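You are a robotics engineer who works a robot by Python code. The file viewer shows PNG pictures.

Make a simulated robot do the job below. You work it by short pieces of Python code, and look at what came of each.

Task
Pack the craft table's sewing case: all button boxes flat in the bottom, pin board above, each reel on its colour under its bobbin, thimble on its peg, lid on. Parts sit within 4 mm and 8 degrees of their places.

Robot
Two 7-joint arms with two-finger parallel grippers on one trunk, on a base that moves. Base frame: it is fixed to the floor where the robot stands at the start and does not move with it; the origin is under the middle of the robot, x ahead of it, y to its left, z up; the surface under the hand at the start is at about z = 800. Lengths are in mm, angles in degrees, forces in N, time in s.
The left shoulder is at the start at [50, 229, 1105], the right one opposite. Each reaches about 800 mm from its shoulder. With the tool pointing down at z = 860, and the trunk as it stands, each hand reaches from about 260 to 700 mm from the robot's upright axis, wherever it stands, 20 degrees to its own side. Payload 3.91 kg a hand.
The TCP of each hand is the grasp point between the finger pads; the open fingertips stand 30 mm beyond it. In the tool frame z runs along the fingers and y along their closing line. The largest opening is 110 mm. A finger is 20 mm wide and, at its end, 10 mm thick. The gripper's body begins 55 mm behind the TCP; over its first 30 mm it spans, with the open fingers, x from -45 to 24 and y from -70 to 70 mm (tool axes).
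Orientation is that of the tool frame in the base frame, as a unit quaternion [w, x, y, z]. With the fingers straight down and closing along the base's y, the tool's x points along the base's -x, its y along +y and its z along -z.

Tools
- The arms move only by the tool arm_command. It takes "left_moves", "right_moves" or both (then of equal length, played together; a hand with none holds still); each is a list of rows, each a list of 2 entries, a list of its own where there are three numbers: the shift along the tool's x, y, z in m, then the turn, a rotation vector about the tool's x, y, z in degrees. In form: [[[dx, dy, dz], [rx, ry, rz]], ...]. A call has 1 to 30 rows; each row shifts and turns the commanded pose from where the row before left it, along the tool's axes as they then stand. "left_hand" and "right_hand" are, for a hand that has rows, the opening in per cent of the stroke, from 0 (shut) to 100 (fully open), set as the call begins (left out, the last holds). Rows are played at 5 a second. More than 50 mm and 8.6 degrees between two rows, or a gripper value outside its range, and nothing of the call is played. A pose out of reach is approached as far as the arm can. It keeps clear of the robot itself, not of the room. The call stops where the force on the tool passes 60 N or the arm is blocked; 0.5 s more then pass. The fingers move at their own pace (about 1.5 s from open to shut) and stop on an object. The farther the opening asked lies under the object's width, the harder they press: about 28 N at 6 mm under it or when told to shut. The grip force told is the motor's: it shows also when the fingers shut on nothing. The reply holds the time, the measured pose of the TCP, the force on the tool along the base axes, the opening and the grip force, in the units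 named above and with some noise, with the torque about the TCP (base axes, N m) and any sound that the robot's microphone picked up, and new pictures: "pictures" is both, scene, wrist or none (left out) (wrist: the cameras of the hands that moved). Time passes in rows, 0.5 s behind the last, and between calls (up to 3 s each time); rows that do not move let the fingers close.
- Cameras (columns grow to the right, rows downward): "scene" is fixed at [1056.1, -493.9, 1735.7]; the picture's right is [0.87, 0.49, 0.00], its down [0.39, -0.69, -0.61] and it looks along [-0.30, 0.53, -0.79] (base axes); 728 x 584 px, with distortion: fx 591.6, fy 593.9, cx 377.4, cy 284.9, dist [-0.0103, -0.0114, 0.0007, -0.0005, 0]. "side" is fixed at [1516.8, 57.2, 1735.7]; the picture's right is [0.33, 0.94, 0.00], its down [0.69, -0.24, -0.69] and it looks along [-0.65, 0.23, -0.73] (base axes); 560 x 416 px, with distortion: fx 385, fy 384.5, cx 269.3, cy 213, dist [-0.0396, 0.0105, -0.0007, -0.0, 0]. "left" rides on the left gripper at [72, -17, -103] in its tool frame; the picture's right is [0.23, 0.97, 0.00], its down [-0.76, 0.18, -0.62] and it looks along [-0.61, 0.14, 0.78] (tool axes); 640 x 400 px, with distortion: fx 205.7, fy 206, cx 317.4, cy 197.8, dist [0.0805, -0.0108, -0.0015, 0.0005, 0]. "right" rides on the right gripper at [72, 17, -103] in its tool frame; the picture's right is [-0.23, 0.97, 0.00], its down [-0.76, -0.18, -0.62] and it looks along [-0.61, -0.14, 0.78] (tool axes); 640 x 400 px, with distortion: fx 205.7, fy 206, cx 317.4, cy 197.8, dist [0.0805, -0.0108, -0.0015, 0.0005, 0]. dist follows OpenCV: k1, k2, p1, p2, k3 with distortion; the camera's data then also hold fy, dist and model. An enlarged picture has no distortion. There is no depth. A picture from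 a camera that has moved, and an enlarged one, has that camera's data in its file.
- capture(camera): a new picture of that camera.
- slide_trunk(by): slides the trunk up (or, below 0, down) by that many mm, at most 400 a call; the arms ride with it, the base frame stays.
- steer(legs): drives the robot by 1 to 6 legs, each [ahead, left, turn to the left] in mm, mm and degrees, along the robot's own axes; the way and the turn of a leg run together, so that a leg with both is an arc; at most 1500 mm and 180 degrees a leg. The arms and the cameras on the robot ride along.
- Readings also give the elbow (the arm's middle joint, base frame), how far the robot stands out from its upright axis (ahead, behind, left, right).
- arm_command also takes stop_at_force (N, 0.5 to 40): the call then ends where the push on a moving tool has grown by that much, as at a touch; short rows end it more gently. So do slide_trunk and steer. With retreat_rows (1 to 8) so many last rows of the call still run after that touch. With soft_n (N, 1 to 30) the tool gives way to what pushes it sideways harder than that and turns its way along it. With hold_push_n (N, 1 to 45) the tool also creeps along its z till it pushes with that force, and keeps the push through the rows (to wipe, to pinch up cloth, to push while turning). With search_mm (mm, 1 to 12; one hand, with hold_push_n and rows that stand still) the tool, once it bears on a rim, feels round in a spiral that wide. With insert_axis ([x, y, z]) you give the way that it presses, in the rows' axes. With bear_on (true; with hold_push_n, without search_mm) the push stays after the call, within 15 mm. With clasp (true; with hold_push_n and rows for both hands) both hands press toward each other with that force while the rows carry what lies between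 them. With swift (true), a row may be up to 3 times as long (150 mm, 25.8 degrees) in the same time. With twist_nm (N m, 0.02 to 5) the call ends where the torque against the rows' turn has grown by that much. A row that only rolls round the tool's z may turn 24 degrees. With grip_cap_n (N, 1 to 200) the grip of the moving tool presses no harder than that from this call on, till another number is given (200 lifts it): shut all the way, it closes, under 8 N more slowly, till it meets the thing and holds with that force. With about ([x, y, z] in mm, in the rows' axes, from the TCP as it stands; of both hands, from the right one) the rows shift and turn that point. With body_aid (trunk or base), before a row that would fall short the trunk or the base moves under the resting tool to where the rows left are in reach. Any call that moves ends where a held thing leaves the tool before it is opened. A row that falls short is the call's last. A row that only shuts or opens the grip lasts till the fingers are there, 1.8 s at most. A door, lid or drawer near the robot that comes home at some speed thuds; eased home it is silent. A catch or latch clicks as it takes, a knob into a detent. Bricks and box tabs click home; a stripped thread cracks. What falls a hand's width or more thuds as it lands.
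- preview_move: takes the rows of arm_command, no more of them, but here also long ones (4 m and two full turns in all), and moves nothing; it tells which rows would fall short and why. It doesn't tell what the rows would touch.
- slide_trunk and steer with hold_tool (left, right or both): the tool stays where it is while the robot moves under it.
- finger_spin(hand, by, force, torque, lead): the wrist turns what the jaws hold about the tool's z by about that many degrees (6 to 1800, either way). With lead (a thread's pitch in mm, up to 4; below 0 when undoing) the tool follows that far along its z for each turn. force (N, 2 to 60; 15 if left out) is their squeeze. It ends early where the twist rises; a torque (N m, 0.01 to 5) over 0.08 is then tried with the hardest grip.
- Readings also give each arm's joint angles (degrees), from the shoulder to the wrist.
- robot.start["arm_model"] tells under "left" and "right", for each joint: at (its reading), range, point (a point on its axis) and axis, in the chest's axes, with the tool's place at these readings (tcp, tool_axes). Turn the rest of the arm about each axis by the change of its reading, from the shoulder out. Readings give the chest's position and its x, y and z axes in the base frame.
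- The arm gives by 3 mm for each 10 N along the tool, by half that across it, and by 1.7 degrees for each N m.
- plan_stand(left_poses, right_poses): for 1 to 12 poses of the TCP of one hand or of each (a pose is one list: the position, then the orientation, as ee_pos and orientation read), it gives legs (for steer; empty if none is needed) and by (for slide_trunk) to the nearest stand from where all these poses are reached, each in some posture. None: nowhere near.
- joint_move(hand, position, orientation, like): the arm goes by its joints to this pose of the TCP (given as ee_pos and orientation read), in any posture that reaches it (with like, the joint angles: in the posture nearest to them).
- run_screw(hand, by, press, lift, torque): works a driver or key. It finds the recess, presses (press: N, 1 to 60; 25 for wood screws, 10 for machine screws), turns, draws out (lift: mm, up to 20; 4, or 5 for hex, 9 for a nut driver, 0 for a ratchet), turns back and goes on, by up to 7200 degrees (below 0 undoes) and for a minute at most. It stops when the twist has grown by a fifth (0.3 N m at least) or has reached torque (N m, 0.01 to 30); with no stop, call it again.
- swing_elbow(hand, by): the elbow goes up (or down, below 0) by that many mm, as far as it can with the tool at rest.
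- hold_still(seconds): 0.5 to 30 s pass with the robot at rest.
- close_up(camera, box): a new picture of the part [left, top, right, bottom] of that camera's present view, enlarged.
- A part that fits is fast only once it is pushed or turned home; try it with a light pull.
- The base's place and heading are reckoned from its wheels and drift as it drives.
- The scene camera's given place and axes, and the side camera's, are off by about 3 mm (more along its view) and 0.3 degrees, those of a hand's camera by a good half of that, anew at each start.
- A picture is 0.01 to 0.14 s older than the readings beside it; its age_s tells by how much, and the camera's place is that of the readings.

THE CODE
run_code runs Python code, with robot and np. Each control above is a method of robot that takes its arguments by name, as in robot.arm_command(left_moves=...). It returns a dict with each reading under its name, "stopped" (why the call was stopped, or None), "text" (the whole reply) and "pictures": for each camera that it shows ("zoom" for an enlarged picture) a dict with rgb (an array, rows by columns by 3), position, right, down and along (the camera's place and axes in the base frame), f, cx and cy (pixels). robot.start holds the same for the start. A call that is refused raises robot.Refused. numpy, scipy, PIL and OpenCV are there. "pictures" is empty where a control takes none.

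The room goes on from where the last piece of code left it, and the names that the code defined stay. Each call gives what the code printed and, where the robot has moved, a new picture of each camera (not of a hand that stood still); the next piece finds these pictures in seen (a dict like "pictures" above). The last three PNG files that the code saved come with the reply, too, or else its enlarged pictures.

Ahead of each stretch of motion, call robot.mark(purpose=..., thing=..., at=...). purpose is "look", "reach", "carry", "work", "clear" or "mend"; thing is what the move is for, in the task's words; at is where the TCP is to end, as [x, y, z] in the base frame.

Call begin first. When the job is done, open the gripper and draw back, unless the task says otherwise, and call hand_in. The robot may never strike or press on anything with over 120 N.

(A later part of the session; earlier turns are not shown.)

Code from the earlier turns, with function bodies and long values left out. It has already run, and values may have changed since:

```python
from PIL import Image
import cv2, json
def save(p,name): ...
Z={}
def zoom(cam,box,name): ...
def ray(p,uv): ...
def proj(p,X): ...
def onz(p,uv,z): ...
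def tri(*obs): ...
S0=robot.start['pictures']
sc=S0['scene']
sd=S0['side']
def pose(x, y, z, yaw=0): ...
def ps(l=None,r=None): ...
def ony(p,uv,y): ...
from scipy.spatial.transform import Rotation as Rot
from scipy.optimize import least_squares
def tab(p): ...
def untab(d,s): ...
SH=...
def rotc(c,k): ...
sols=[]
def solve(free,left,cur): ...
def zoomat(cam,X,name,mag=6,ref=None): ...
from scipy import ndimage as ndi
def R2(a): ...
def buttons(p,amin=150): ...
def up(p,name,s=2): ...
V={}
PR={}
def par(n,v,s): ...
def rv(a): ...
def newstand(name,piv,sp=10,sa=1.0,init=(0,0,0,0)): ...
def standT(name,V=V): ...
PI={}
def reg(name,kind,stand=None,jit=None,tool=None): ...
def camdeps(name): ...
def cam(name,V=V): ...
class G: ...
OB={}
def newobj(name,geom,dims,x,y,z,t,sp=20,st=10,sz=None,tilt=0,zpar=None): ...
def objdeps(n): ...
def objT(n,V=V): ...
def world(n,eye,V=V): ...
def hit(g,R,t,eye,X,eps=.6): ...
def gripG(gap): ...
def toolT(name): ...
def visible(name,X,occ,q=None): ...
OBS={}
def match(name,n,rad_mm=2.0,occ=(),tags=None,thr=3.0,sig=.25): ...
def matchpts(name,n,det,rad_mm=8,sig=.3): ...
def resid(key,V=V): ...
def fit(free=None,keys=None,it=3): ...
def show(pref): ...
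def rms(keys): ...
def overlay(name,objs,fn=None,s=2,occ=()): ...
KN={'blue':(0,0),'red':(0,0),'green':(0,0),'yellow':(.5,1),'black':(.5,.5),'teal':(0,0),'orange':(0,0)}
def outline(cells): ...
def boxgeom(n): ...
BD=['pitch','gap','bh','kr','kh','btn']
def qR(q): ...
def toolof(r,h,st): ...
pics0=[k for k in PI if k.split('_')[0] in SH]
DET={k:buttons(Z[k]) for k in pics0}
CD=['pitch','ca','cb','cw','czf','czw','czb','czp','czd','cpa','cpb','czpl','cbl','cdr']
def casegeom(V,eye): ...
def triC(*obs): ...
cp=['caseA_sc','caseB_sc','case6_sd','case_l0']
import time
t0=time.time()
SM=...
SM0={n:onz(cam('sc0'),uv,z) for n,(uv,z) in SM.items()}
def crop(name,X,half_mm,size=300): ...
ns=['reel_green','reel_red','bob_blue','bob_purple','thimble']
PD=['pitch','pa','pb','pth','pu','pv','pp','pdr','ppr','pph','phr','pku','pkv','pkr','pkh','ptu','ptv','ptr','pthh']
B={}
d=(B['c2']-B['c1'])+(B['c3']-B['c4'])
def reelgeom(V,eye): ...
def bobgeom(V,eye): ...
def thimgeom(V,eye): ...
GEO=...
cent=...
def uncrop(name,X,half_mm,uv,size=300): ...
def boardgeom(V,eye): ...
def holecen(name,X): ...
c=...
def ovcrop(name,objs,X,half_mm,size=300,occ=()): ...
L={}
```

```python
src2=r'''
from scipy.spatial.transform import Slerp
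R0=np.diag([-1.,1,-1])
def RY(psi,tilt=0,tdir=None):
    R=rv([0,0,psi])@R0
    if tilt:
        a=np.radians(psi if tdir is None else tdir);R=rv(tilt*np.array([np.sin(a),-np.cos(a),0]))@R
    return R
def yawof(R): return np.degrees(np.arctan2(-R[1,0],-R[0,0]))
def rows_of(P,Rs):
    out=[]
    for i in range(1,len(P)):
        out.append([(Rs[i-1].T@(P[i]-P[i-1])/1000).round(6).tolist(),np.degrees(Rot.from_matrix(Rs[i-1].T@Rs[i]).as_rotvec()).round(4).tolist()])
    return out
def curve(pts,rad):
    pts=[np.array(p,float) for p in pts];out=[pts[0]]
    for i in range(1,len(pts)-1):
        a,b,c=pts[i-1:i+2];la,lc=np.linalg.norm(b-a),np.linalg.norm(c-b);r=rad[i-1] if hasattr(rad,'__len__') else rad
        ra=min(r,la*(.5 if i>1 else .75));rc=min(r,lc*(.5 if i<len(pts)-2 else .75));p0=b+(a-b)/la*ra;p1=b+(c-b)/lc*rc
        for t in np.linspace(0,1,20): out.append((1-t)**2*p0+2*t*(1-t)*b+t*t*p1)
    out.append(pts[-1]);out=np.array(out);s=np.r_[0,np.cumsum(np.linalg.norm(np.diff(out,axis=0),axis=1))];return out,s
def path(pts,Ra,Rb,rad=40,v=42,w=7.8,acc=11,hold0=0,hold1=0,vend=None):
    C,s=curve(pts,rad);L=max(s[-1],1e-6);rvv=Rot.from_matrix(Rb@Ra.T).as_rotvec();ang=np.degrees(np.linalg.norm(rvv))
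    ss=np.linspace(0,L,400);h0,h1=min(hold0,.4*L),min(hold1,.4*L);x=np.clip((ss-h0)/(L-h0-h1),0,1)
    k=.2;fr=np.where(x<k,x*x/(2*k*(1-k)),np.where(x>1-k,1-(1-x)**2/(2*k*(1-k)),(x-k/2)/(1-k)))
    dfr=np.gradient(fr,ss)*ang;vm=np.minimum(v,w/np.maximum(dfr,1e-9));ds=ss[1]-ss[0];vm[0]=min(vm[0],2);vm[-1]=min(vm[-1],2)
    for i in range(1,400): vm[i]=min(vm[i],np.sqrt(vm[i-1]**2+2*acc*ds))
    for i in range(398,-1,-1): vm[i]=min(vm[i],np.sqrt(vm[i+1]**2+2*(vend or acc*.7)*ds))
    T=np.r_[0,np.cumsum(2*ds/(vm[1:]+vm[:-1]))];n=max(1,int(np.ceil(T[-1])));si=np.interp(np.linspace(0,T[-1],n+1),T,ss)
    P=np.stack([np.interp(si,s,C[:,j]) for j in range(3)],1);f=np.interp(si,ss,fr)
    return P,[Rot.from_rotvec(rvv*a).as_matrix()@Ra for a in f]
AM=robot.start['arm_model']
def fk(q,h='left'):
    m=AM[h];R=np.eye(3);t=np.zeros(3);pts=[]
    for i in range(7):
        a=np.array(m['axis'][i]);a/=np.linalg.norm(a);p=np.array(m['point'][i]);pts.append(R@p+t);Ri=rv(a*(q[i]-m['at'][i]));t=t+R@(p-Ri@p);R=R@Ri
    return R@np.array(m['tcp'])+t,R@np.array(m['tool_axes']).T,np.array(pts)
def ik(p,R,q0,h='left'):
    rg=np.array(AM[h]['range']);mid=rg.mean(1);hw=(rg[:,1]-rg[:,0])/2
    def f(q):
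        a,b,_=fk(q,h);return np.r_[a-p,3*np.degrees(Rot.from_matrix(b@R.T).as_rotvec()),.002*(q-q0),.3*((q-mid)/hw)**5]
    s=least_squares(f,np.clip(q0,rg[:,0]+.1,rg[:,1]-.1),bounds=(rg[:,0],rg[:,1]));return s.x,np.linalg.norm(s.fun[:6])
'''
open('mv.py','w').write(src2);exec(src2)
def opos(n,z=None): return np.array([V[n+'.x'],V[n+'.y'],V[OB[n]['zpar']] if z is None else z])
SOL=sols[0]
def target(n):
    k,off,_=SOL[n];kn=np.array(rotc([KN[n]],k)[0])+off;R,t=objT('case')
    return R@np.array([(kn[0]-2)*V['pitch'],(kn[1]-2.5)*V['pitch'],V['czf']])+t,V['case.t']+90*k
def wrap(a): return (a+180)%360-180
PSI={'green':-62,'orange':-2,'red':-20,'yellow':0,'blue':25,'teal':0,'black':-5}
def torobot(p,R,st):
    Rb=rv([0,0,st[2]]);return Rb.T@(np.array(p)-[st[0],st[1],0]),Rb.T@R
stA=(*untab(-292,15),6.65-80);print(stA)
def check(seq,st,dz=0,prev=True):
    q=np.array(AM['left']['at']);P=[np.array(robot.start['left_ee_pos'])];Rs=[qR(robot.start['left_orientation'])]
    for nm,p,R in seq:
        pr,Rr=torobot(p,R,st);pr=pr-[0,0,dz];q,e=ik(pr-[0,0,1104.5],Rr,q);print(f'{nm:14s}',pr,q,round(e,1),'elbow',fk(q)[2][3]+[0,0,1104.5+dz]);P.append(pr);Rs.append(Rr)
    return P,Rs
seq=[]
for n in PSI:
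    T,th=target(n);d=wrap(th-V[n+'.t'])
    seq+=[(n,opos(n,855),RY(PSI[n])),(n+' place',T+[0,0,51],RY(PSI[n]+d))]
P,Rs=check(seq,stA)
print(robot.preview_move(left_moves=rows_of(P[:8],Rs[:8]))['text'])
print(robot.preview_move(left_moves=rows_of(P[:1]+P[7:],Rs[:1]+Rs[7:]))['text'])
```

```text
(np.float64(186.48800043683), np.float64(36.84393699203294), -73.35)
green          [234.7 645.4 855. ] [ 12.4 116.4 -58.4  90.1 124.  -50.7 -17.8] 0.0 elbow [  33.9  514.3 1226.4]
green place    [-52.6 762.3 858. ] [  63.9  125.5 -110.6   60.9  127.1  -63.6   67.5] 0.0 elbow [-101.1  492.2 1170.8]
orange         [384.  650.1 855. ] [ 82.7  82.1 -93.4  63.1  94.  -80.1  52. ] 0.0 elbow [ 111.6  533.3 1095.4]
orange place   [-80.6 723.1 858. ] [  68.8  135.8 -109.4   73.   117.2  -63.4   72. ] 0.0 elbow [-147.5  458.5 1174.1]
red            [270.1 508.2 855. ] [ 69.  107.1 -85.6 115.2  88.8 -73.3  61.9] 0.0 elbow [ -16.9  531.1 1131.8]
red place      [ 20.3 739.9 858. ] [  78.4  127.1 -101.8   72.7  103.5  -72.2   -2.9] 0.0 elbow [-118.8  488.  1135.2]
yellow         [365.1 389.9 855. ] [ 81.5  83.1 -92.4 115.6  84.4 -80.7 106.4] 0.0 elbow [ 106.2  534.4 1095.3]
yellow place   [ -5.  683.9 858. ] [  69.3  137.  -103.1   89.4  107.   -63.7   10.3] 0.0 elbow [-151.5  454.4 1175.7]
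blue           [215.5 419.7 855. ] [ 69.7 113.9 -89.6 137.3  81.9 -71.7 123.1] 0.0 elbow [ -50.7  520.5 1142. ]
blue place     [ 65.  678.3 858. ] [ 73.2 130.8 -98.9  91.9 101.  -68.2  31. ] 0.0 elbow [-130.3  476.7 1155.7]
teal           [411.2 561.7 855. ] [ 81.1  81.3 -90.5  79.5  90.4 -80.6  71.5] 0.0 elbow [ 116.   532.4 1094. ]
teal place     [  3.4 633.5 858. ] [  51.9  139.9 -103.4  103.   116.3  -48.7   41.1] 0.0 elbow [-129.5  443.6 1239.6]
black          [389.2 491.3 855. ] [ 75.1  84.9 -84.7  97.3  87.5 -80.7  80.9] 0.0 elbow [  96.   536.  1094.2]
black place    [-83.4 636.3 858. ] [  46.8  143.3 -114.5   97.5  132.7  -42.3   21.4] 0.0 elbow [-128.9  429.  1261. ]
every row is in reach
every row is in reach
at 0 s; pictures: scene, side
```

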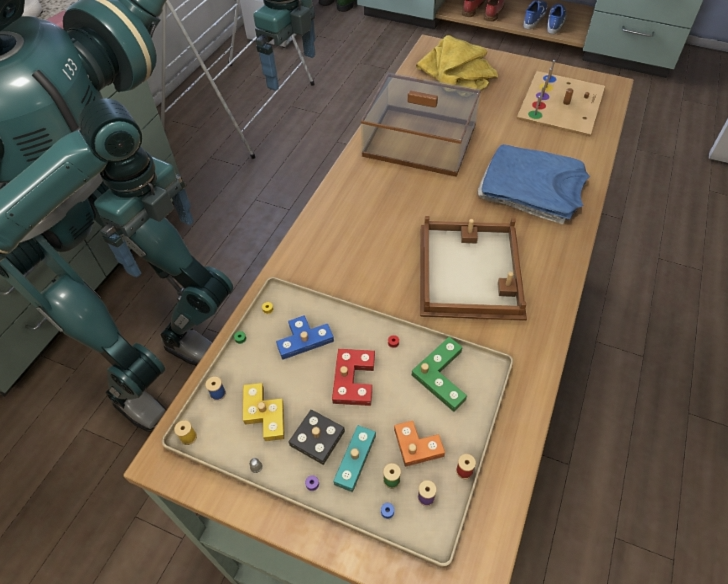

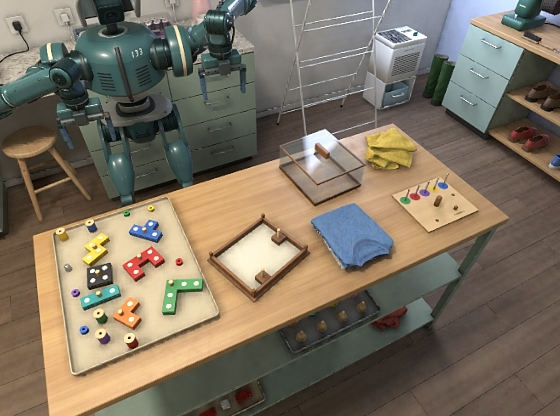

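```python
stA=(*untab(-292,15),6.65-75)
def leg_to(st,cur):
    d=st[2]-cur[2];D=R2(-cur[2])@(np.array(st[:2])-np.array(cur[:2]));a=np.radians(d)
    k=1 if abs(a)<1e-6 else 2*np.sin(a/2)/a
    l=R2(-d/2)@D/k;return [float(l[0]),float(l[1]),float(d)]
leg=leg_to(stA,(0,0,0));print(stA,leg)
robot.mark(purpose='reach',thing='green button box',at=[872,-3,855])
r=robot.steer(legs=[leg]);print(r['text']);LAST=r
```

```text
(np.float64(186.48800043683), np.float64(36.84393699203294), -68.35) [141.85312449909503, 143.60111840437406, -68.35]
t: 3.6
left_ee_pos: [615.4, -263.8, 1142.8]
left_orientation: [0.0, 0.564, 0.826, 0.0]
left_wrist_force: [0.2, 1.0, -0.6]
left_wrist_torque: [0.0, 0.02, -0.02]
left_finger_gap: 110.0
left_finger_force: 0.1
left_joint angles: [-28.7, 135.8, 44.5, 92.2, 129.3, -93.5, 32.0]
left_elbow: [658.3, 34.1, 1299.0]
right_ee_pos: [238.8, -440.0, 1081.4]
right_orientation: [-0.001, 0.565, 0.825, -0.001]
right_wrist_force: [-0.2, -0.4, 0.6]
right_wrist_torque: [0.01, 0.02, -0.03]
right_finger_gap: 109.9
right_finger_force: 0.0
right_joint angles: [99.8, 29.8, -72.9, 90.5, -80.6, 111.7, -116.2]
right_elbow: [-34.5, -396.5, 1160.8]
trunk travel left (down, up): [-325.0, 178.0]
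robot x, y, heading: [190.2, 34.0, -68.8]
stands out: [510.0, 295.0, 509.0, 435.0]
chest position: [189.0, 37.3, 1104.6]
chest axes: [[0.3617, -0.9323, -0.0001], [0.9323, 0.3617, 0.0002], [-0.0001, -0.0002, 1.0]]
at 4 s; pictures: scene, right, left, side
```

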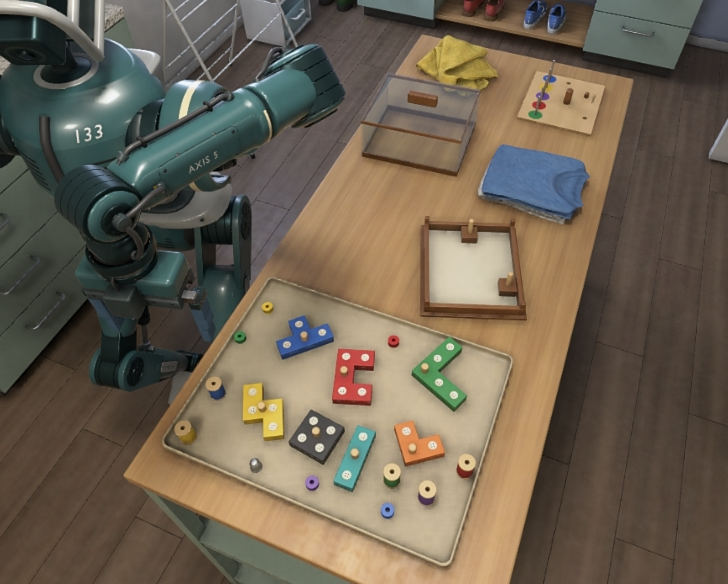

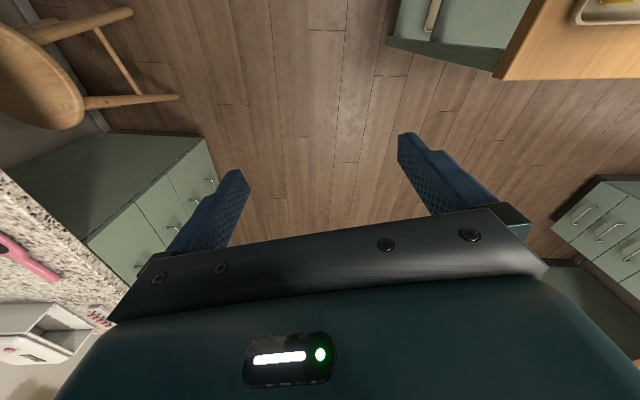

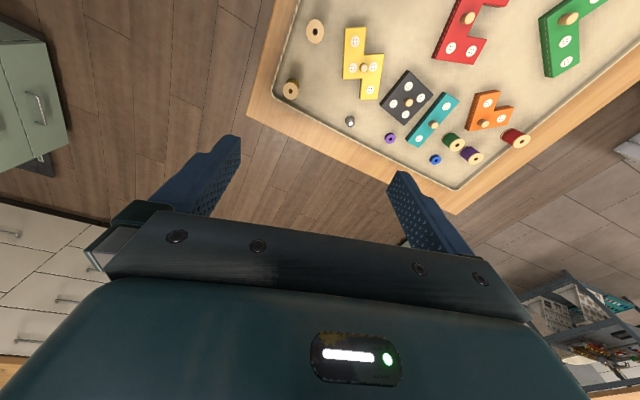

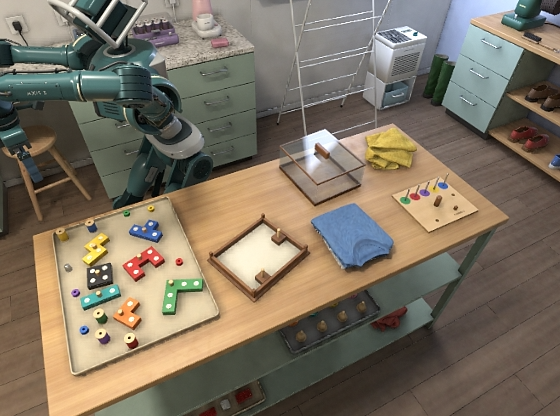

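```python
rs=[robot.capture(camera='left') for i in range(5)]
print(rs[0]['text'])
for r in rs: print(r.get('t'),r.get('left_ee_pos'),r.get('left_orientation'),r['pictures']['left']['position'],np.array(r['pictures']['left']['along']).tolist())
r=robot.close_up(camera='left',box=[330,20,450,120]);print(r.keys(),r['pictures']['zoom']['position'])
```

```text
taken
None None None [ 574.3 -201.5 1246.4] [0.3521, -0.5144, -0.782]
None None None [ 574.3 -201.5 1246.4] [0.3521, -0.5144, -0.782]
None None None [ 574.3 -201.5 1246.4] [0.3521, -0.5144, -0.782]
None None None [ 574.3 -201.5 1246.4] [0.3521, -0.5144, -0.782]
None None None [ 574.3 -201.5 1246.4] [0.3521, -0.5144, -0.782]
dict_keys(['stopped', 'text', '4.22 times; it has an f, cx and cy of its own', 'pictures']) [ 574.3 -201.5 1246.4]
at 4 s; pictures: 140_zoom.png
```

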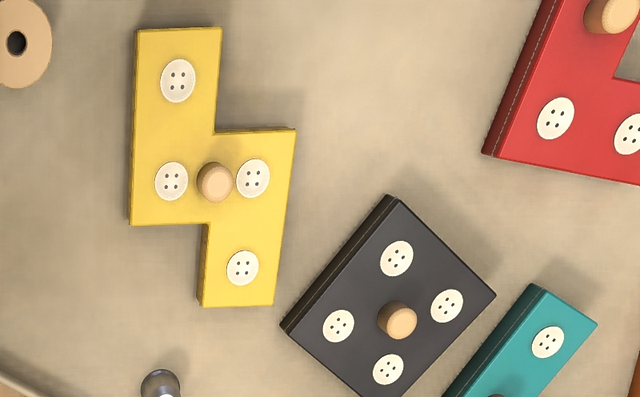

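```python
def camA(p):
    A=np.stack([p['right'],p['down'],p['along']],1).astype(float);u,_,vt=np.linalg.svd(A);return u@vt
MP=[]
def mountpair(r,p):
    R=qR(r['left_orientation']);m=R.T@(np.array(p['position'])-r['left_ee_pos']);A=R.T@camA(p);MP.append((m,A));return m,A
np.set_printoptions(precision=3)
print(*mountpair(robot.start,S0['left']));print(*mountpair(LAST,seen['left'] if 'left' in seen else rs[0]['pictures']['left']));print(seen.get('left',{}).get('position'))
np.set_printoptions(precision=2)
newstand('A',(189,37),15,1.5)
NS=[0]
def snap(stand,targets,gap=None,mag=4):
    """close-ups of the left camera round world points; returns names"""
    NS[0]+=1;j=f'j{NS[0]}';p=robot.capture(camera='left')['pictures']['left']
    Rt=camA(p)@MA.T;pos=np.array(p['position'])-Rt@MM;tool=(pos,Rt,gap if gap is not None else LAST['left_finger_gap'],stand)
    for k in 'xyz': par(f'{j}.{k}',0,.3)
    for k in 'abc': par(f'{j}.{k}',0,.06)
    Z[j]=p;reg(j,'left',stand,j,tool);Rs,ts=standT(stand);names=[]
    for i,X in enumerate(targets):
        m=mag[i] if hasattr(mag,'__len__') else mag
        nm=f'{j}_{i}';zoomat('left',Rs.T@(np.array(X)-ts),nm,mag=m,ref=p);reg(nm,'left',stand,j,tool);names.append(nm)
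    return j,names
MM=MP[0][0];MA=MP[0][1]
j,nms=snap('A',[opos(n,822) for n in('yellow','black','red','orange','green')],mag=5)
for nm in nms: DET[nm]=buttons(Z[nm])
for nm in nms:
    for n in SH: matchpts(nm,n,DET[nm],rad_mm=14)
rms([k for k in OBS if k[0] in nms])
fit(free=lambda d:d.startswith('A.'));show('A.')
for nm in nms:
    for n in SH: matchpts(nm,n,DET[nm],rad_mm=3)
fit();show(['A.',j+'.','left','zt','pitch']);rms([k for k in OBS if k[0] in nms])
```

```text
[  73.934  -16.852 -102.   ] [[ 0.225 -0.763 -0.606]
 [ 0.974  0.176  0.141]
 [-0.001 -0.622  0.783]]
[  72.987  -15.6   -103.6  ] [[ 0.225 -0.762 -0.607]
 [ 0.974  0.175  0.141]
 [-0.001 -0.623  0.782]]
[ 574.3 -201.5 1246.4]
j1_0/yellow/p:8:2.38 j1_0/black/p:6:2.50 j1_1/yellow/p:4:2.39 j1_1/black/p:8:2.48 j1_1/teal/p:4:2.53 j1_2/red/p:4:2.51 j1_3/black/p:2:2.49 j1_3/teal/p:4:2.53 j1_3/orange/p:4:2.50 j1_4/green/p:4:2.47
A.x=-3.38(0.04) A.y=-1.08(0.09) A.z=-1.22(0.07) A.t=0.00(0.01)
left.x=-1.41(1.21) left.y=0.89(1.13) left.z=-0.44(1.34) left.a=0.21(0.03) left.b=0.03(0.06) left.c=0.30(0.07) pitch=34.08(0.07) zt=804.19(1.31) ztab=799.53(1.32) A.x=-3.30(1.57) A.y=-1.29(1.77) A.z=-1.24(0.39) A.t=0.00(0.06) j1.x=-0.00(0.30) j1.y=-0.00(0.30) j1.z=-0.11(0.29) j1.a=0.05(0.03) j1.b=-0.01(0.04) j1.c=0.00(0.06)
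j1_0/yellow/p:8:0.02 j1_0/black/p:6:0.02 j1_1/yellow/p:4:0.02 j1_1/black/p:8:0.01 j1_1/teal/p:4:0.02 j1_2/red/p:4:0.05 j1_3/black/p:2:0.02 j1_3/teal/p:4:0.01 j1_3/orange/p:4:0.03 j1_4/green/p:4:0.02
at 4 s; pictures: 144_zoom.png, 145_zoom.png, 146_zoom.png
```

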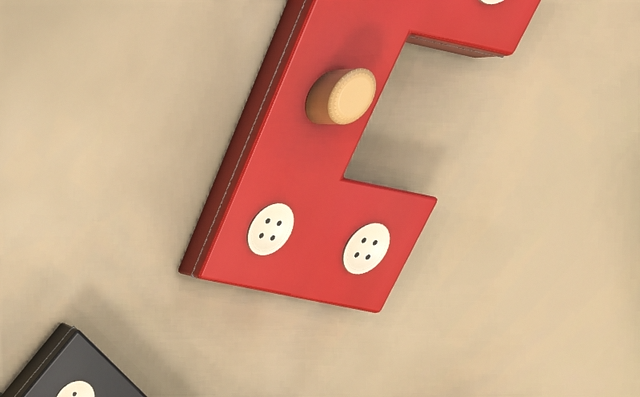

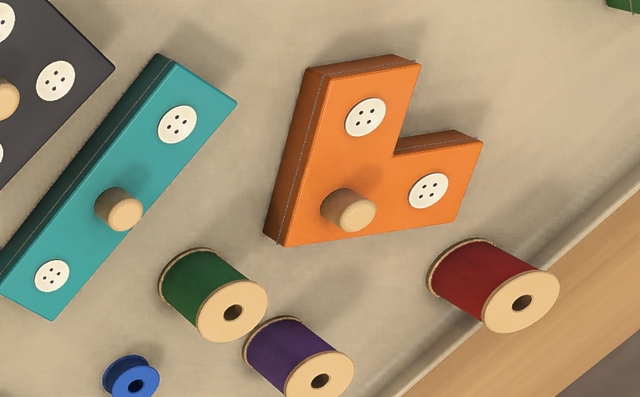

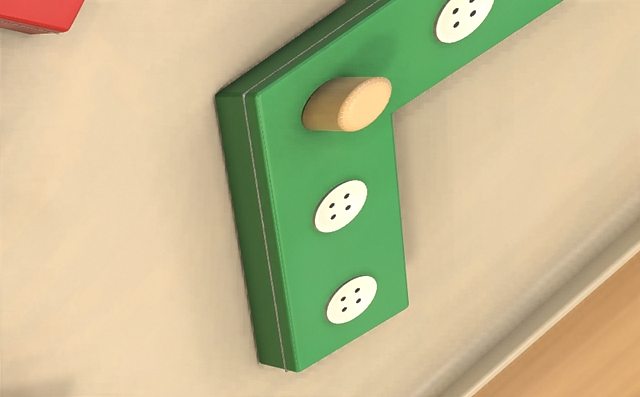

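```python
MM=np.array([72.,-17,-103]);MA=MP[0][1]
for k in 'xyz': PR[f'j1.{k}']=(0,.7)
for jn,kind,suf in(('jl0','left','_l0'),('jr0','right','_r0')):
    for k in 'xyz': par(f'{jn}.{k}',0,.7)
    for k in 'abc': par(f'{jn}.{k}',0,.06)
    for nm in PI:
        if nm.endswith(suf): PI[nm]['jit']=jn
def toolcam(name,corr=True):
    p=Z[name];q={kk:p[kk] for kk in('f','cx','cy','fy','dist') if kk in p};o=MM.copy();A=MA
    if corr: o=o+MA@np.array([V['left.x'],V['left.y'],V['left.z']]);A=MA@rv([V['left.a'],V['left.b'],V['left.c']])
    q.update(position=o,right=A[:,0],down=A[:,1],along=A[:,2]);return q
ims=[]
for nm,box in(('fL',[170,120,277,187]),('fR',[360,155,467,222])):
    Z[nm]=robot.close_up(camera='left',box=box)['pictures']['zoom'];q=toolcam(nm,False);im=cv2.resize(Z[nm]['rgb'],None,fx=2,fy=2,interpolation=cv2.INTER_CUBIC)
    im=(255*(im/255.)**.7).astype(np.uint8)
    for x in(-10,10):
        for y in(-65,-55,55,65):
            for z in(30,20,10,0):
                u=proj(q,[x,y,z])[0];cv2.circle(im,tuple(np.round(u*2+.5).astype(int).tolist()),3,(255,255,0) if z==30 else (255,0,0),-1)
    Image.fromarray(im).save(nm+'.png')
```

```text
at 4 s; pictures: fL.png, fR.png
```

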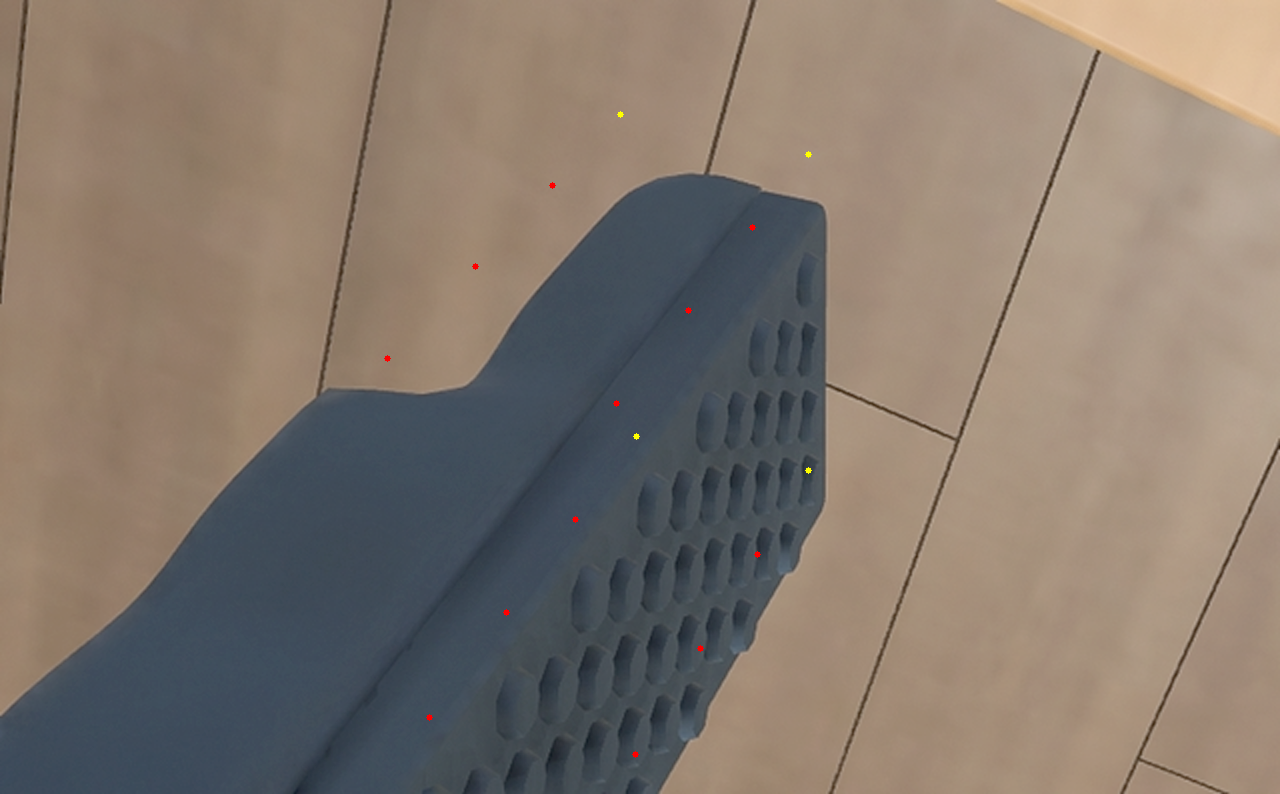

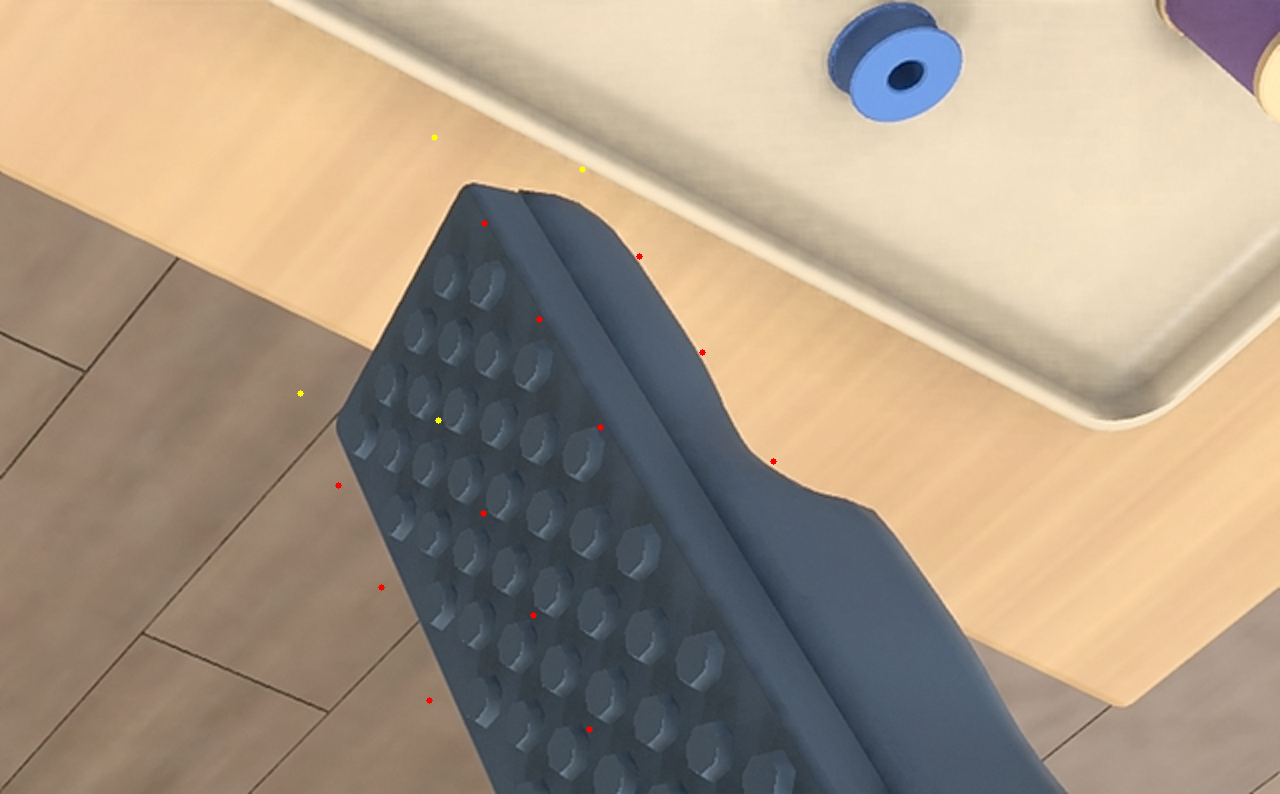

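```python
def tipgeom(V,eye):
    g=G();w=V['fw'];y=55+V['fb'];g.pts=[(w,-y,30),(-w,-y,30),(w,y,30),(-w,y,30)];g.seg((0,0,0),(1,0,0),2);return g.done()
par('fw',10,.3);par('fb',.7,.35)
# a pseudo picture pair whose tool pose is the identity
for nm in('fL','fR'):
    q=toolcam(nm,False);Z[nm+'t']=dict(q,rgb=Z[nm]['rgb']);reg(nm+'t','left')
newobj('tips',tipgeom,['fw','fb'],0,0,0,0,sp=.25,st=.15,sz=.4)
OBS[('fLt','tips','p')]=dict(idx=np.array([0,1]),uv=(np.array([[825,204],[825,503.]])-.5)/2,s=np.array([1.5,1.5]),ppm=np.array([8,8.]))
OBS[('fRt','tips','p')]=dict(idx=np.array([2,3]),uv=(np.array([[468,181],[335,426.]])-.5)/2,s=np.array([1.5,1.5]),ppm=np.array([8,8.]))
fit(it=4)
show(['left','tips','fw','fb','A.','j1.','jl0','zt','pitch','case','green']);print(resid(('fLt','tips','p')),resid(('fRt','tips','p')),toolcam('fL')['position'])
```

```text
left.x=-1.98(0.31) left.y=-1.60(0.35) left.z=-0.55(0.81) left.a=0.22(0.05) left.b=0.09(0.07) left.c=0.22(0.07) pitch=34.07(0.06) zt=803.39(1.08) green.x=870.88(1.08) green.y=-3.38(0.91) green.t=-16.50(0.08) ztab=798.73(1.09) case.x=846.56(1.06) case.y=259.95(0.80) case.t=26.16(0.08) A.x=-2.47(1.25) A.y=-3.20(1.49) A.z=-0.54(0.70) A.t=-0.02(0.08) j1.x=-0.01(0.70) j1.y=-0.01(0.70) j1.z=-0.26(0.61) j1.a=0.04(0.05) j1.b=-0.01(0.05) j1.c=0.00(0.06) jl0.x=0.37(0.65) jl0.y=-0.06(0.65) jl0.z=0.59(0.58) jl0.a=0.00(0.04) jl0.b=-0.01(0.05) jl0.c=-0.02(0.06) fw=9.69(0.11) fb=0.84(0.29) tips.x=-0.07(0.25) tips.y=0.04(0.25) tips.t=0.06(0.10) tips.z=-0.15(0.39)
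[ 0.15 -0.37 -0.15  0.7 ] [-0.26 -0.2   0.18 -0.33] [  73.11  -19.29 -102.43]
at 4 s; pictures: none, as the robot has not moved
```

```python
ST='A'
CMD=[(np.array(LAST['left_ee_pos'])+PI['j1']['tool'][0])/2,RY(yawof(PI['j1']['tool'][1]))]
def toodom(p,R=None):
    Rs,ts=standT(ST);return (Rs.T@(np.array(p,float)-ts)) if R is None else (Rs.T@(np.array(p,float)-ts),Rs.T@R)
def toworld(p,R):
    Rs,ts=standT(ST);return Rs@p+ts,Rs@R
def brief(r):
    R=qR(r['left_orientation'])
    print('t',r['t'],'stopped',r['stopped'],'pos',r['left_ee_pos'],'cmd',CMD[0],'yaw',round(yawof(R),2),round(yawof(CMD[1]),2),'F',r['left_wrist_force'],'T',r['left_wrist_torque'],'gap',r['left_finger_gap'],r['left_finger_force'],'q',r['left_joint angles'],'chest',r['chest position'])
    extra=[l for l in r['text'].split('\n') if not any(l.startswith(k) for k in('t:','left_','right_','trunk travel','robot x','stands out','chest'))]
    if extra: print('   !!',extra)
def play(P,Rs,**kw):
    global LAST
    rows=rows_of(P,Rs);assert len(rows)<=30,len(rows)
    r=robot.arm_command(left_moves=rows,**kw);LAST=r
    if r['stopped']: CMD[:]=[np.array(r['left_ee_pos'],float),qR(r['left_orientation'])]
    else: CMD[:]=[P[-1].copy(),Rs[-1].copy()]
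    brief(r);return r
def go(pts,R=None,call={},**kw):
    """world way points; ends with world rotation R"""
    Rs_,ts=standT(ST);pts=[CMD[0]]+[toodom(p) for p in pts];Rb=CMD[1] if R is None else Rs_.T@R
    P,Rs=path(pts,CMD[1],Rb,**kw);return play(P,Rs,**call)
def here(): return toworld(*CMD)
def mark(purpose,thing,at): robot.mark(purpose=purpose,thing=thing,at=[round(float(a),1) for a in toodom(at)])
def grip(pct,**kw): return play([CMD[0],CMD[0]],[CMD[1],CMD[1]],left_hand=pct,**kw)
GZ=V['bh']+3.5+30
g=opos('green')+[0,0,GZ]
mark('reach','green button box',g)
r=go([g+[-20,-20,110],g+[0,0,28]],RY(PSI['green']),call=dict(left_hand=34),rad=90,v=46)
j,nms=snap(ST,[opos('green',822)+[15,5,0],opos('green',822)+[25,50,0],opos('green',822)+[55,-15,0]],mag=[2.2,4,4])
def obsbox(nms,objs,occ,rad=(1.5,),rp=6):
    for nm in nms:
        if nm not in DET: DET[nm]=buttons(Z[nm])
        for n in objs: matchpts(nm,n,DET[nm],rad_mm=rp)
obsbox(nms,['green'],[])
fit(free=lambda d:d.startswith(j+'.') or d.startswith('A.'))
for nm in nms: match(nm,'green',1.2)
fit();show(['left','A.',j+'.','zt','green']);rms([k for k in OBS if k[0] in nms])
def truetool(j):
    pos,R,gap,st=PI[j]['tool'];Rj=rv([V[j+'.a'],V[j+'.b'],V[j+'.c']]);Rs,ts=standT(st)
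    return Rs@(pos+np.array([V[j+'.x'],V[j+'.y'],V[j+'.z']]))+ts,Rs@Rj@R
p,R=truetool(j);print(p,yawof(R),'cmd',here()[0],'knob in tool',R.T@(opos('green')-p))
overlay(nms[0],['green'],'a')
```

```text
t 7.0 stopped None pos [875.2, -0.2, 881.9] cmd [873.36   0.05 883.  ] yaw -62.1 -61.98 F [0.1, 0.3, 0.1] T [-0.02, 0.0, -0.03] gap 37.2 0.0 q [-34.1, 68.6, 48.7, 89.5, 72.1, -101.8, -10.0] chest [187.2, 37.0, 1106.1]
   !! ["left joints allow a turn about the tool's z of: [160.0, -180.0]"]
left.x=-2.04(0.30) left.y=-1.58(0.35) left.z=-0.50(0.80) left.a=0.23(0.05) left.b=0.10(0.06) left.c=0.27(0.06) zt=803.42(0.93) green.x=870.65(0.94) green.y=-3.43(0.84) green.t=-16.50(0.08) ztab=798.79(0.94) A.x=-2.36(0.90) A.y=-2.03(1.14) A.z=-0.31(0.62) A.t=-0.06(0.07) j2.x=0.02(0.29) j2.y=0.11(0.29) j2.z=0.08(0.28) j2.a=0.07(0.06) j2.b=-0.05(0.06) j2.c=-0.07(0.05)
j2_0/green/e:78:0.28 j2_1/green/e:65:0.23 j2_2/green/e:41:0.14
[872.41  -1.33 881.37] -62.073917618822804 cmd [870.95  -2.73 882.69] knob in tool [-0.9  -2.3  77.96]
at 7 s; pictures: scene, left, side, a.png
```

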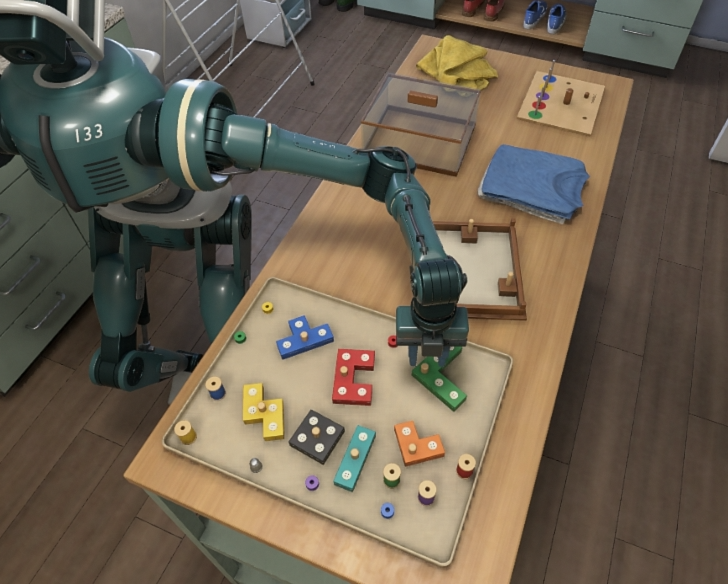

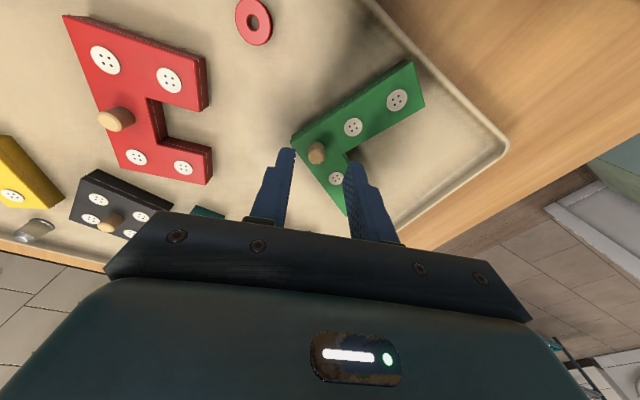

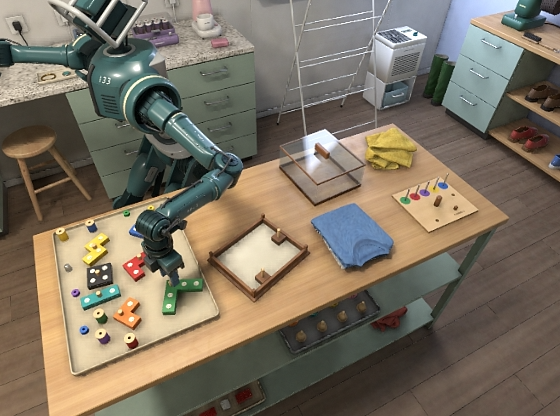

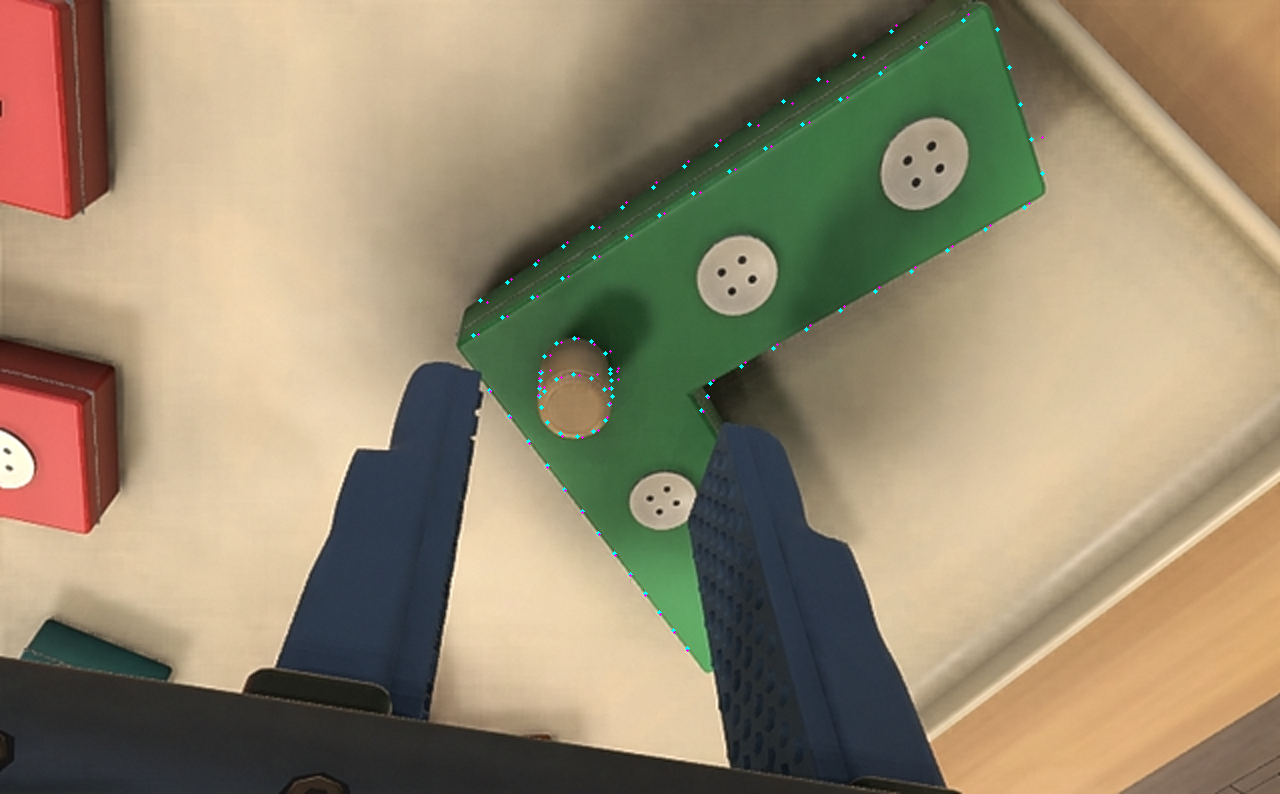

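```python
src3=r'''
def brief(r):
    R=qR(r['left_orientation'])
    print('t',r['t'],'stopped',r['stopped'],'pos',r['left_ee_pos'],'cmd',CMD[0],'yaw',round(yawof(R),2),round(yawof(CMD[1]),2),'F',r['left_wrist_force'],'T',r['left_wrist_torque'],'gap',r['left_finger_gap'],r['left_finger_force'],'q',r['left_joint angles'],'elb',r['left_elbow'])
    extra=[l for l in r['text'].split('\n') if not any(l.startswith(k) for k in('t:','left_','right_','trunk travel','robot x','stands out','chest','left joints allow'))]
    if extra: print('   !!',extra)
def snap(stand,targets,gap=None,mag=4,sj=.7):
    NS[0]+=1;j=f'j{NS[0]}';p=robot.capture(camera='left')['pictures']['left']
    Rt=camA(p)@MA.T;pos=np.array(p['position'])-Rt@MM;tool=(pos,Rt,gap if gap is not None else LAST['left_finger_gap'],stand)
    for k in 'xyz': par(f'{j}.{k}',0,sj)
    for k in 'abc': par(f'{j}.{k}',0,.08)
    Z[j]=p;reg(j,'left',stand,j,tool);Rs,ts=standT(stand);names=[]
    for i,X in enumerate(targets):
        m=mag[i] if hasattr(mag,'__len__') else mag
        nm=f'{j}_{i}';zoomat('left',Rs.T@(np.array(X)-ts),nm,mag=m,ref=p);reg(nm,'left',stand,j,tool);names.append(nm)
    return j,names
def fixsnap(j,camn,X,mag=6,tag=''):
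    nm=f'{j}_{camn}{tag}';zoomat(camn,X,nm,mag=mag);reg(nm,camn,tool=PI[j]['tool']);return nm
def rectify(name,q,R,c,half,res=.15):
    s=np.arange(-half,half+1e-6,res);xx,yy=np.meshgrid(s,s);X=c+xx[...,None]*R[:,0]+yy[...,None]*R[:,1]
    uv=proj(q,X.reshape(-1,3)).reshape(len(s),len(s),2).astype(np.float32);return cv2.remap(Z[name]['rgb'].astype(np.float32),uv[...,0],uv[...,1],cv2.INTER_CUBIC,borderMode=cv2.BORDER_REPLICATE),s
HO=2.15
_s=np.arange(-4.5,4.51,.15);_x,_y=np.meshgrid(_s,_s)
TPL=cv2.GaussianBlur(1-sum((np.hypot(_x-a*HO,_y-b*HO)<.8).astype(np.float32) for a in(1,-1) for b in(1,-1)),(0,0),1.5).astype(np.float32)
def matchbtn(name,n,rad=3,occ=(),dbg=False):
    q=cam(name);g,R,t=world(n,q['position']);OBS.pop((name,n,'p'),None);I=[];U=[];pp=[]
    for i,pt in enumerate(g.pts):
        c=R@np.array(pt)+t;ring=np.array([c+R@[a*3.2,b*3.2,.5] for a in(1,-1) for b in(1,-1)]);uv=proj(q,ring);H,W=Z[name]['rgb'].shape[:2]
        if uv.min()<2 or uv[:,0].max()>W-3 or uv[:,1].max()>H-3: continue
        im,s=rectify(name,q,R,c,4.5+rad);gr=im.min(2);m=cv2.matchTemplate(gr,TPL,cv2.TM_CCOEFF_NORMED);y,x=np.unravel_index(m.argmax(),m.shape)
        if dbg: print(name,n,i,m.max())
        if m.max()<.72 or not(0<x<m.shape[1]-1 and 0<y<m.shape[0]-1): continue
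        dx=.5*(m[y,x-1]-m[y,x+1])/(m[y,x-1]-2*m[y,x]+m[y,x+1]);dy=.5*(m[y-1,x]-m[y+1,x])/(m[y-1,x]-2*m[y,x]+m[y+1,x])
        X=c+R[:,0]*(s[0]+(x+dx)*.15+4.5)+R[:,1]*(s[0]+(y+dy)*.15+4.5);I.append(i);U.append(proj(q,X)[0]);pp.append(q['f']/((X-q['position'])@q['along']))
    if I: pp=np.array(pp);OBS[(name,n,'p')]=dict(idx=np.array(I),uv=np.array(U),s=np.maximum(.05*pp,.2),ppm=pp)
    return len(I)
'''
open('h3.py','w').write(src3);exec(src3)
q=cam(nms[1]);g_,R_,t_=world('green',q['position']);im,s=rectify(nms[1],q,R_,R_@np.array([0,34,18.8])+t_,9)
dk=np.clip(np.median(im.min(2)[40:80,40:80])-im.min(2)-25,0,None)*(np.hypot(*np.meshgrid(s,s))<5.5);l,n_=ndi.label(dk>15)
print([(np.array(ndi.center_of_mass(dk,l,i+1))[::-1]*.15-9,np.sqrt((l==i+1).sum()/np.pi)*.15) for i in range(n_)])
for k in 'xyz': PR[f'j2.{k}']=(0,.7)
for nm in nms: print(matchbtn(nm,'green',dbg=True))
```

```text
[(array([-2.13, -1.99]), np.float64(0.7521940060195161)), (array([ 1.86, -1.99]), np.float64(0.7569397566060481)), (array([-2.12,  2.01]), np.float64(0.7377736139048902)), (array([1.88, 2.  ]), np.float64(0.7377736139048902))]
j2_0 green 0 0.82919437
j2_0 green 1 0.4609474
j2_0 green 2 0.8452407
j2_0 green 3 0.8119649
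3
j2_1 green 0 0.8071246
j2_1 green 2 0.8088495
2
j2_2 green 1 0.4509867
j2_2 green 3 0.79564875
1
at 7 s; pictures: none, as the robot has not moved
```

```python
HO=2.0
TPL=cv2.GaussianBlur(1-sum((np.hypot(_x-a*HO,_y-b*HO)<.75).astype(np.float32) for a in(1,-1) for b in(1,-1)),(0,0),1.5).astype(np.float32)
for nm in nms: matchbtn(nm,'green')
x=snap(ST,[opos('red',822)+[10,0,0],opos('red',822)+[10,-30,0]],mag=[2.5,4])
for nm in x[1]: PI[nm]['jit']=j;PI[nm]['tool']=PI[j]['tool'];print(matchbtn(nm,'red'))
fit();show(['left','A.',j+'.','zt','green','pitch']);rms([k for k in OBS if k[0] in nms+x[1]])
p,R=truetool(j);print(p,yawof(R),R[:,2],'cmd',here()[0],'knob in tool',R.T@(opos('green')-p))
def sync(j):
    """take the pose seen by the cameras as the present commanded pose"""
    p,R=truetool(j);c=here();print('sync',p-c[0],np.degrees(Rot.from_matrix(R@c[1].T).as_rotvec()));CMD[:]=toodom(p,R)
sync(j)
g=opos('green')+[0,0,GZ]
r=go([g],RY(PSI['green']))
r=grip(0)
j,nms=snap(ST,[opos('green',822)+[15,5,0],opos('red',822)+[10,0,0]],mag=[2.2,2.5])
print(matchbtn(nms[1],'red'));fit(free=lambda d:d.startswith(j+'.'));p,R=truetool(j);print(p,g)
up(Z[nms[0]],'a');nm=fixsnap(j,'side',opos('green',830));up(Z[nm],'b')
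```

```text
4
2
left.x=-2.11(0.30) left.y=-1.65(0.35) left.z=-0.53(0.81) left.a=0.20(0.04) left.b=0.13(0.06) left.c=0.26(0.06) pitch=34.06(0.05) zt=803.39(0.97) green.x=870.78(0.97) green.y=-3.38(0.85) green.t=-16.48(0.08) ztab=798.75(0.98) A.x=-2.35(1.01) A.y=-2.52(1.21) A.z=-0.41(0.65) A.t=-0.04(0.07) j2.x=0.16(0.57) j2.y=0.39(0.56) j2.z=0.36(0.51) j2.a=0.05(0.04) j2.b=-0.09(0.04) j2.c=-0.02(0.04)
j2_0/green/e:78:0.25 j2_1/green/e:65:0.28 j2_2/green/e:41:0.09 j2_0/green/p:6:0.06 j2_1/green/p:4:0.01 j2_2/green/p:2:0.05 j3_0/red/p:8:0.02 j3_1/red/p:4:0.01
[872.58  -1.23 881.55] -62.00468311402746 [-0. -0. -1.] cmd [870.99  -2.91 882.59] knob in tool [-0.87 -2.4  78.17]
sync [ 1.6   1.68 -1.05] [-0.19  0.07  0.01]
t 8.3 stopped None pos [872.3, -2.5, 855.0] cmd [873.15  -0.43 854.88] yaw -62.1 -61.96 F [0.2, -0.3, 0.0] T [0.0, 0.01, 0.01] gap 37.2 0.0 q [-33.9, 67.6, 44.3, 89.4, 71.0, -97.6, -9.5] elb [674.4, 223.6, 1011.5]
t 9.0 stopped None pos [872.0, -2.6, 855.4] cmd [873.15  -0.43 854.88] yaw -62.1 -61.96 F [-0.3, -0.4, -1.0] T [0.0, -0.01, -0.02] gap 11.8 28.4 q [-33.9, 67.6, 44.4, 89.4, 71.1, -97.8, -9.4] elb [677.6, 224.4, 1011.5]
4
[870.5   -4.01 854.34] [870.78  -3.38 854.47]
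at 9 s; pictures: scene, left, side, a.png, b.png
```

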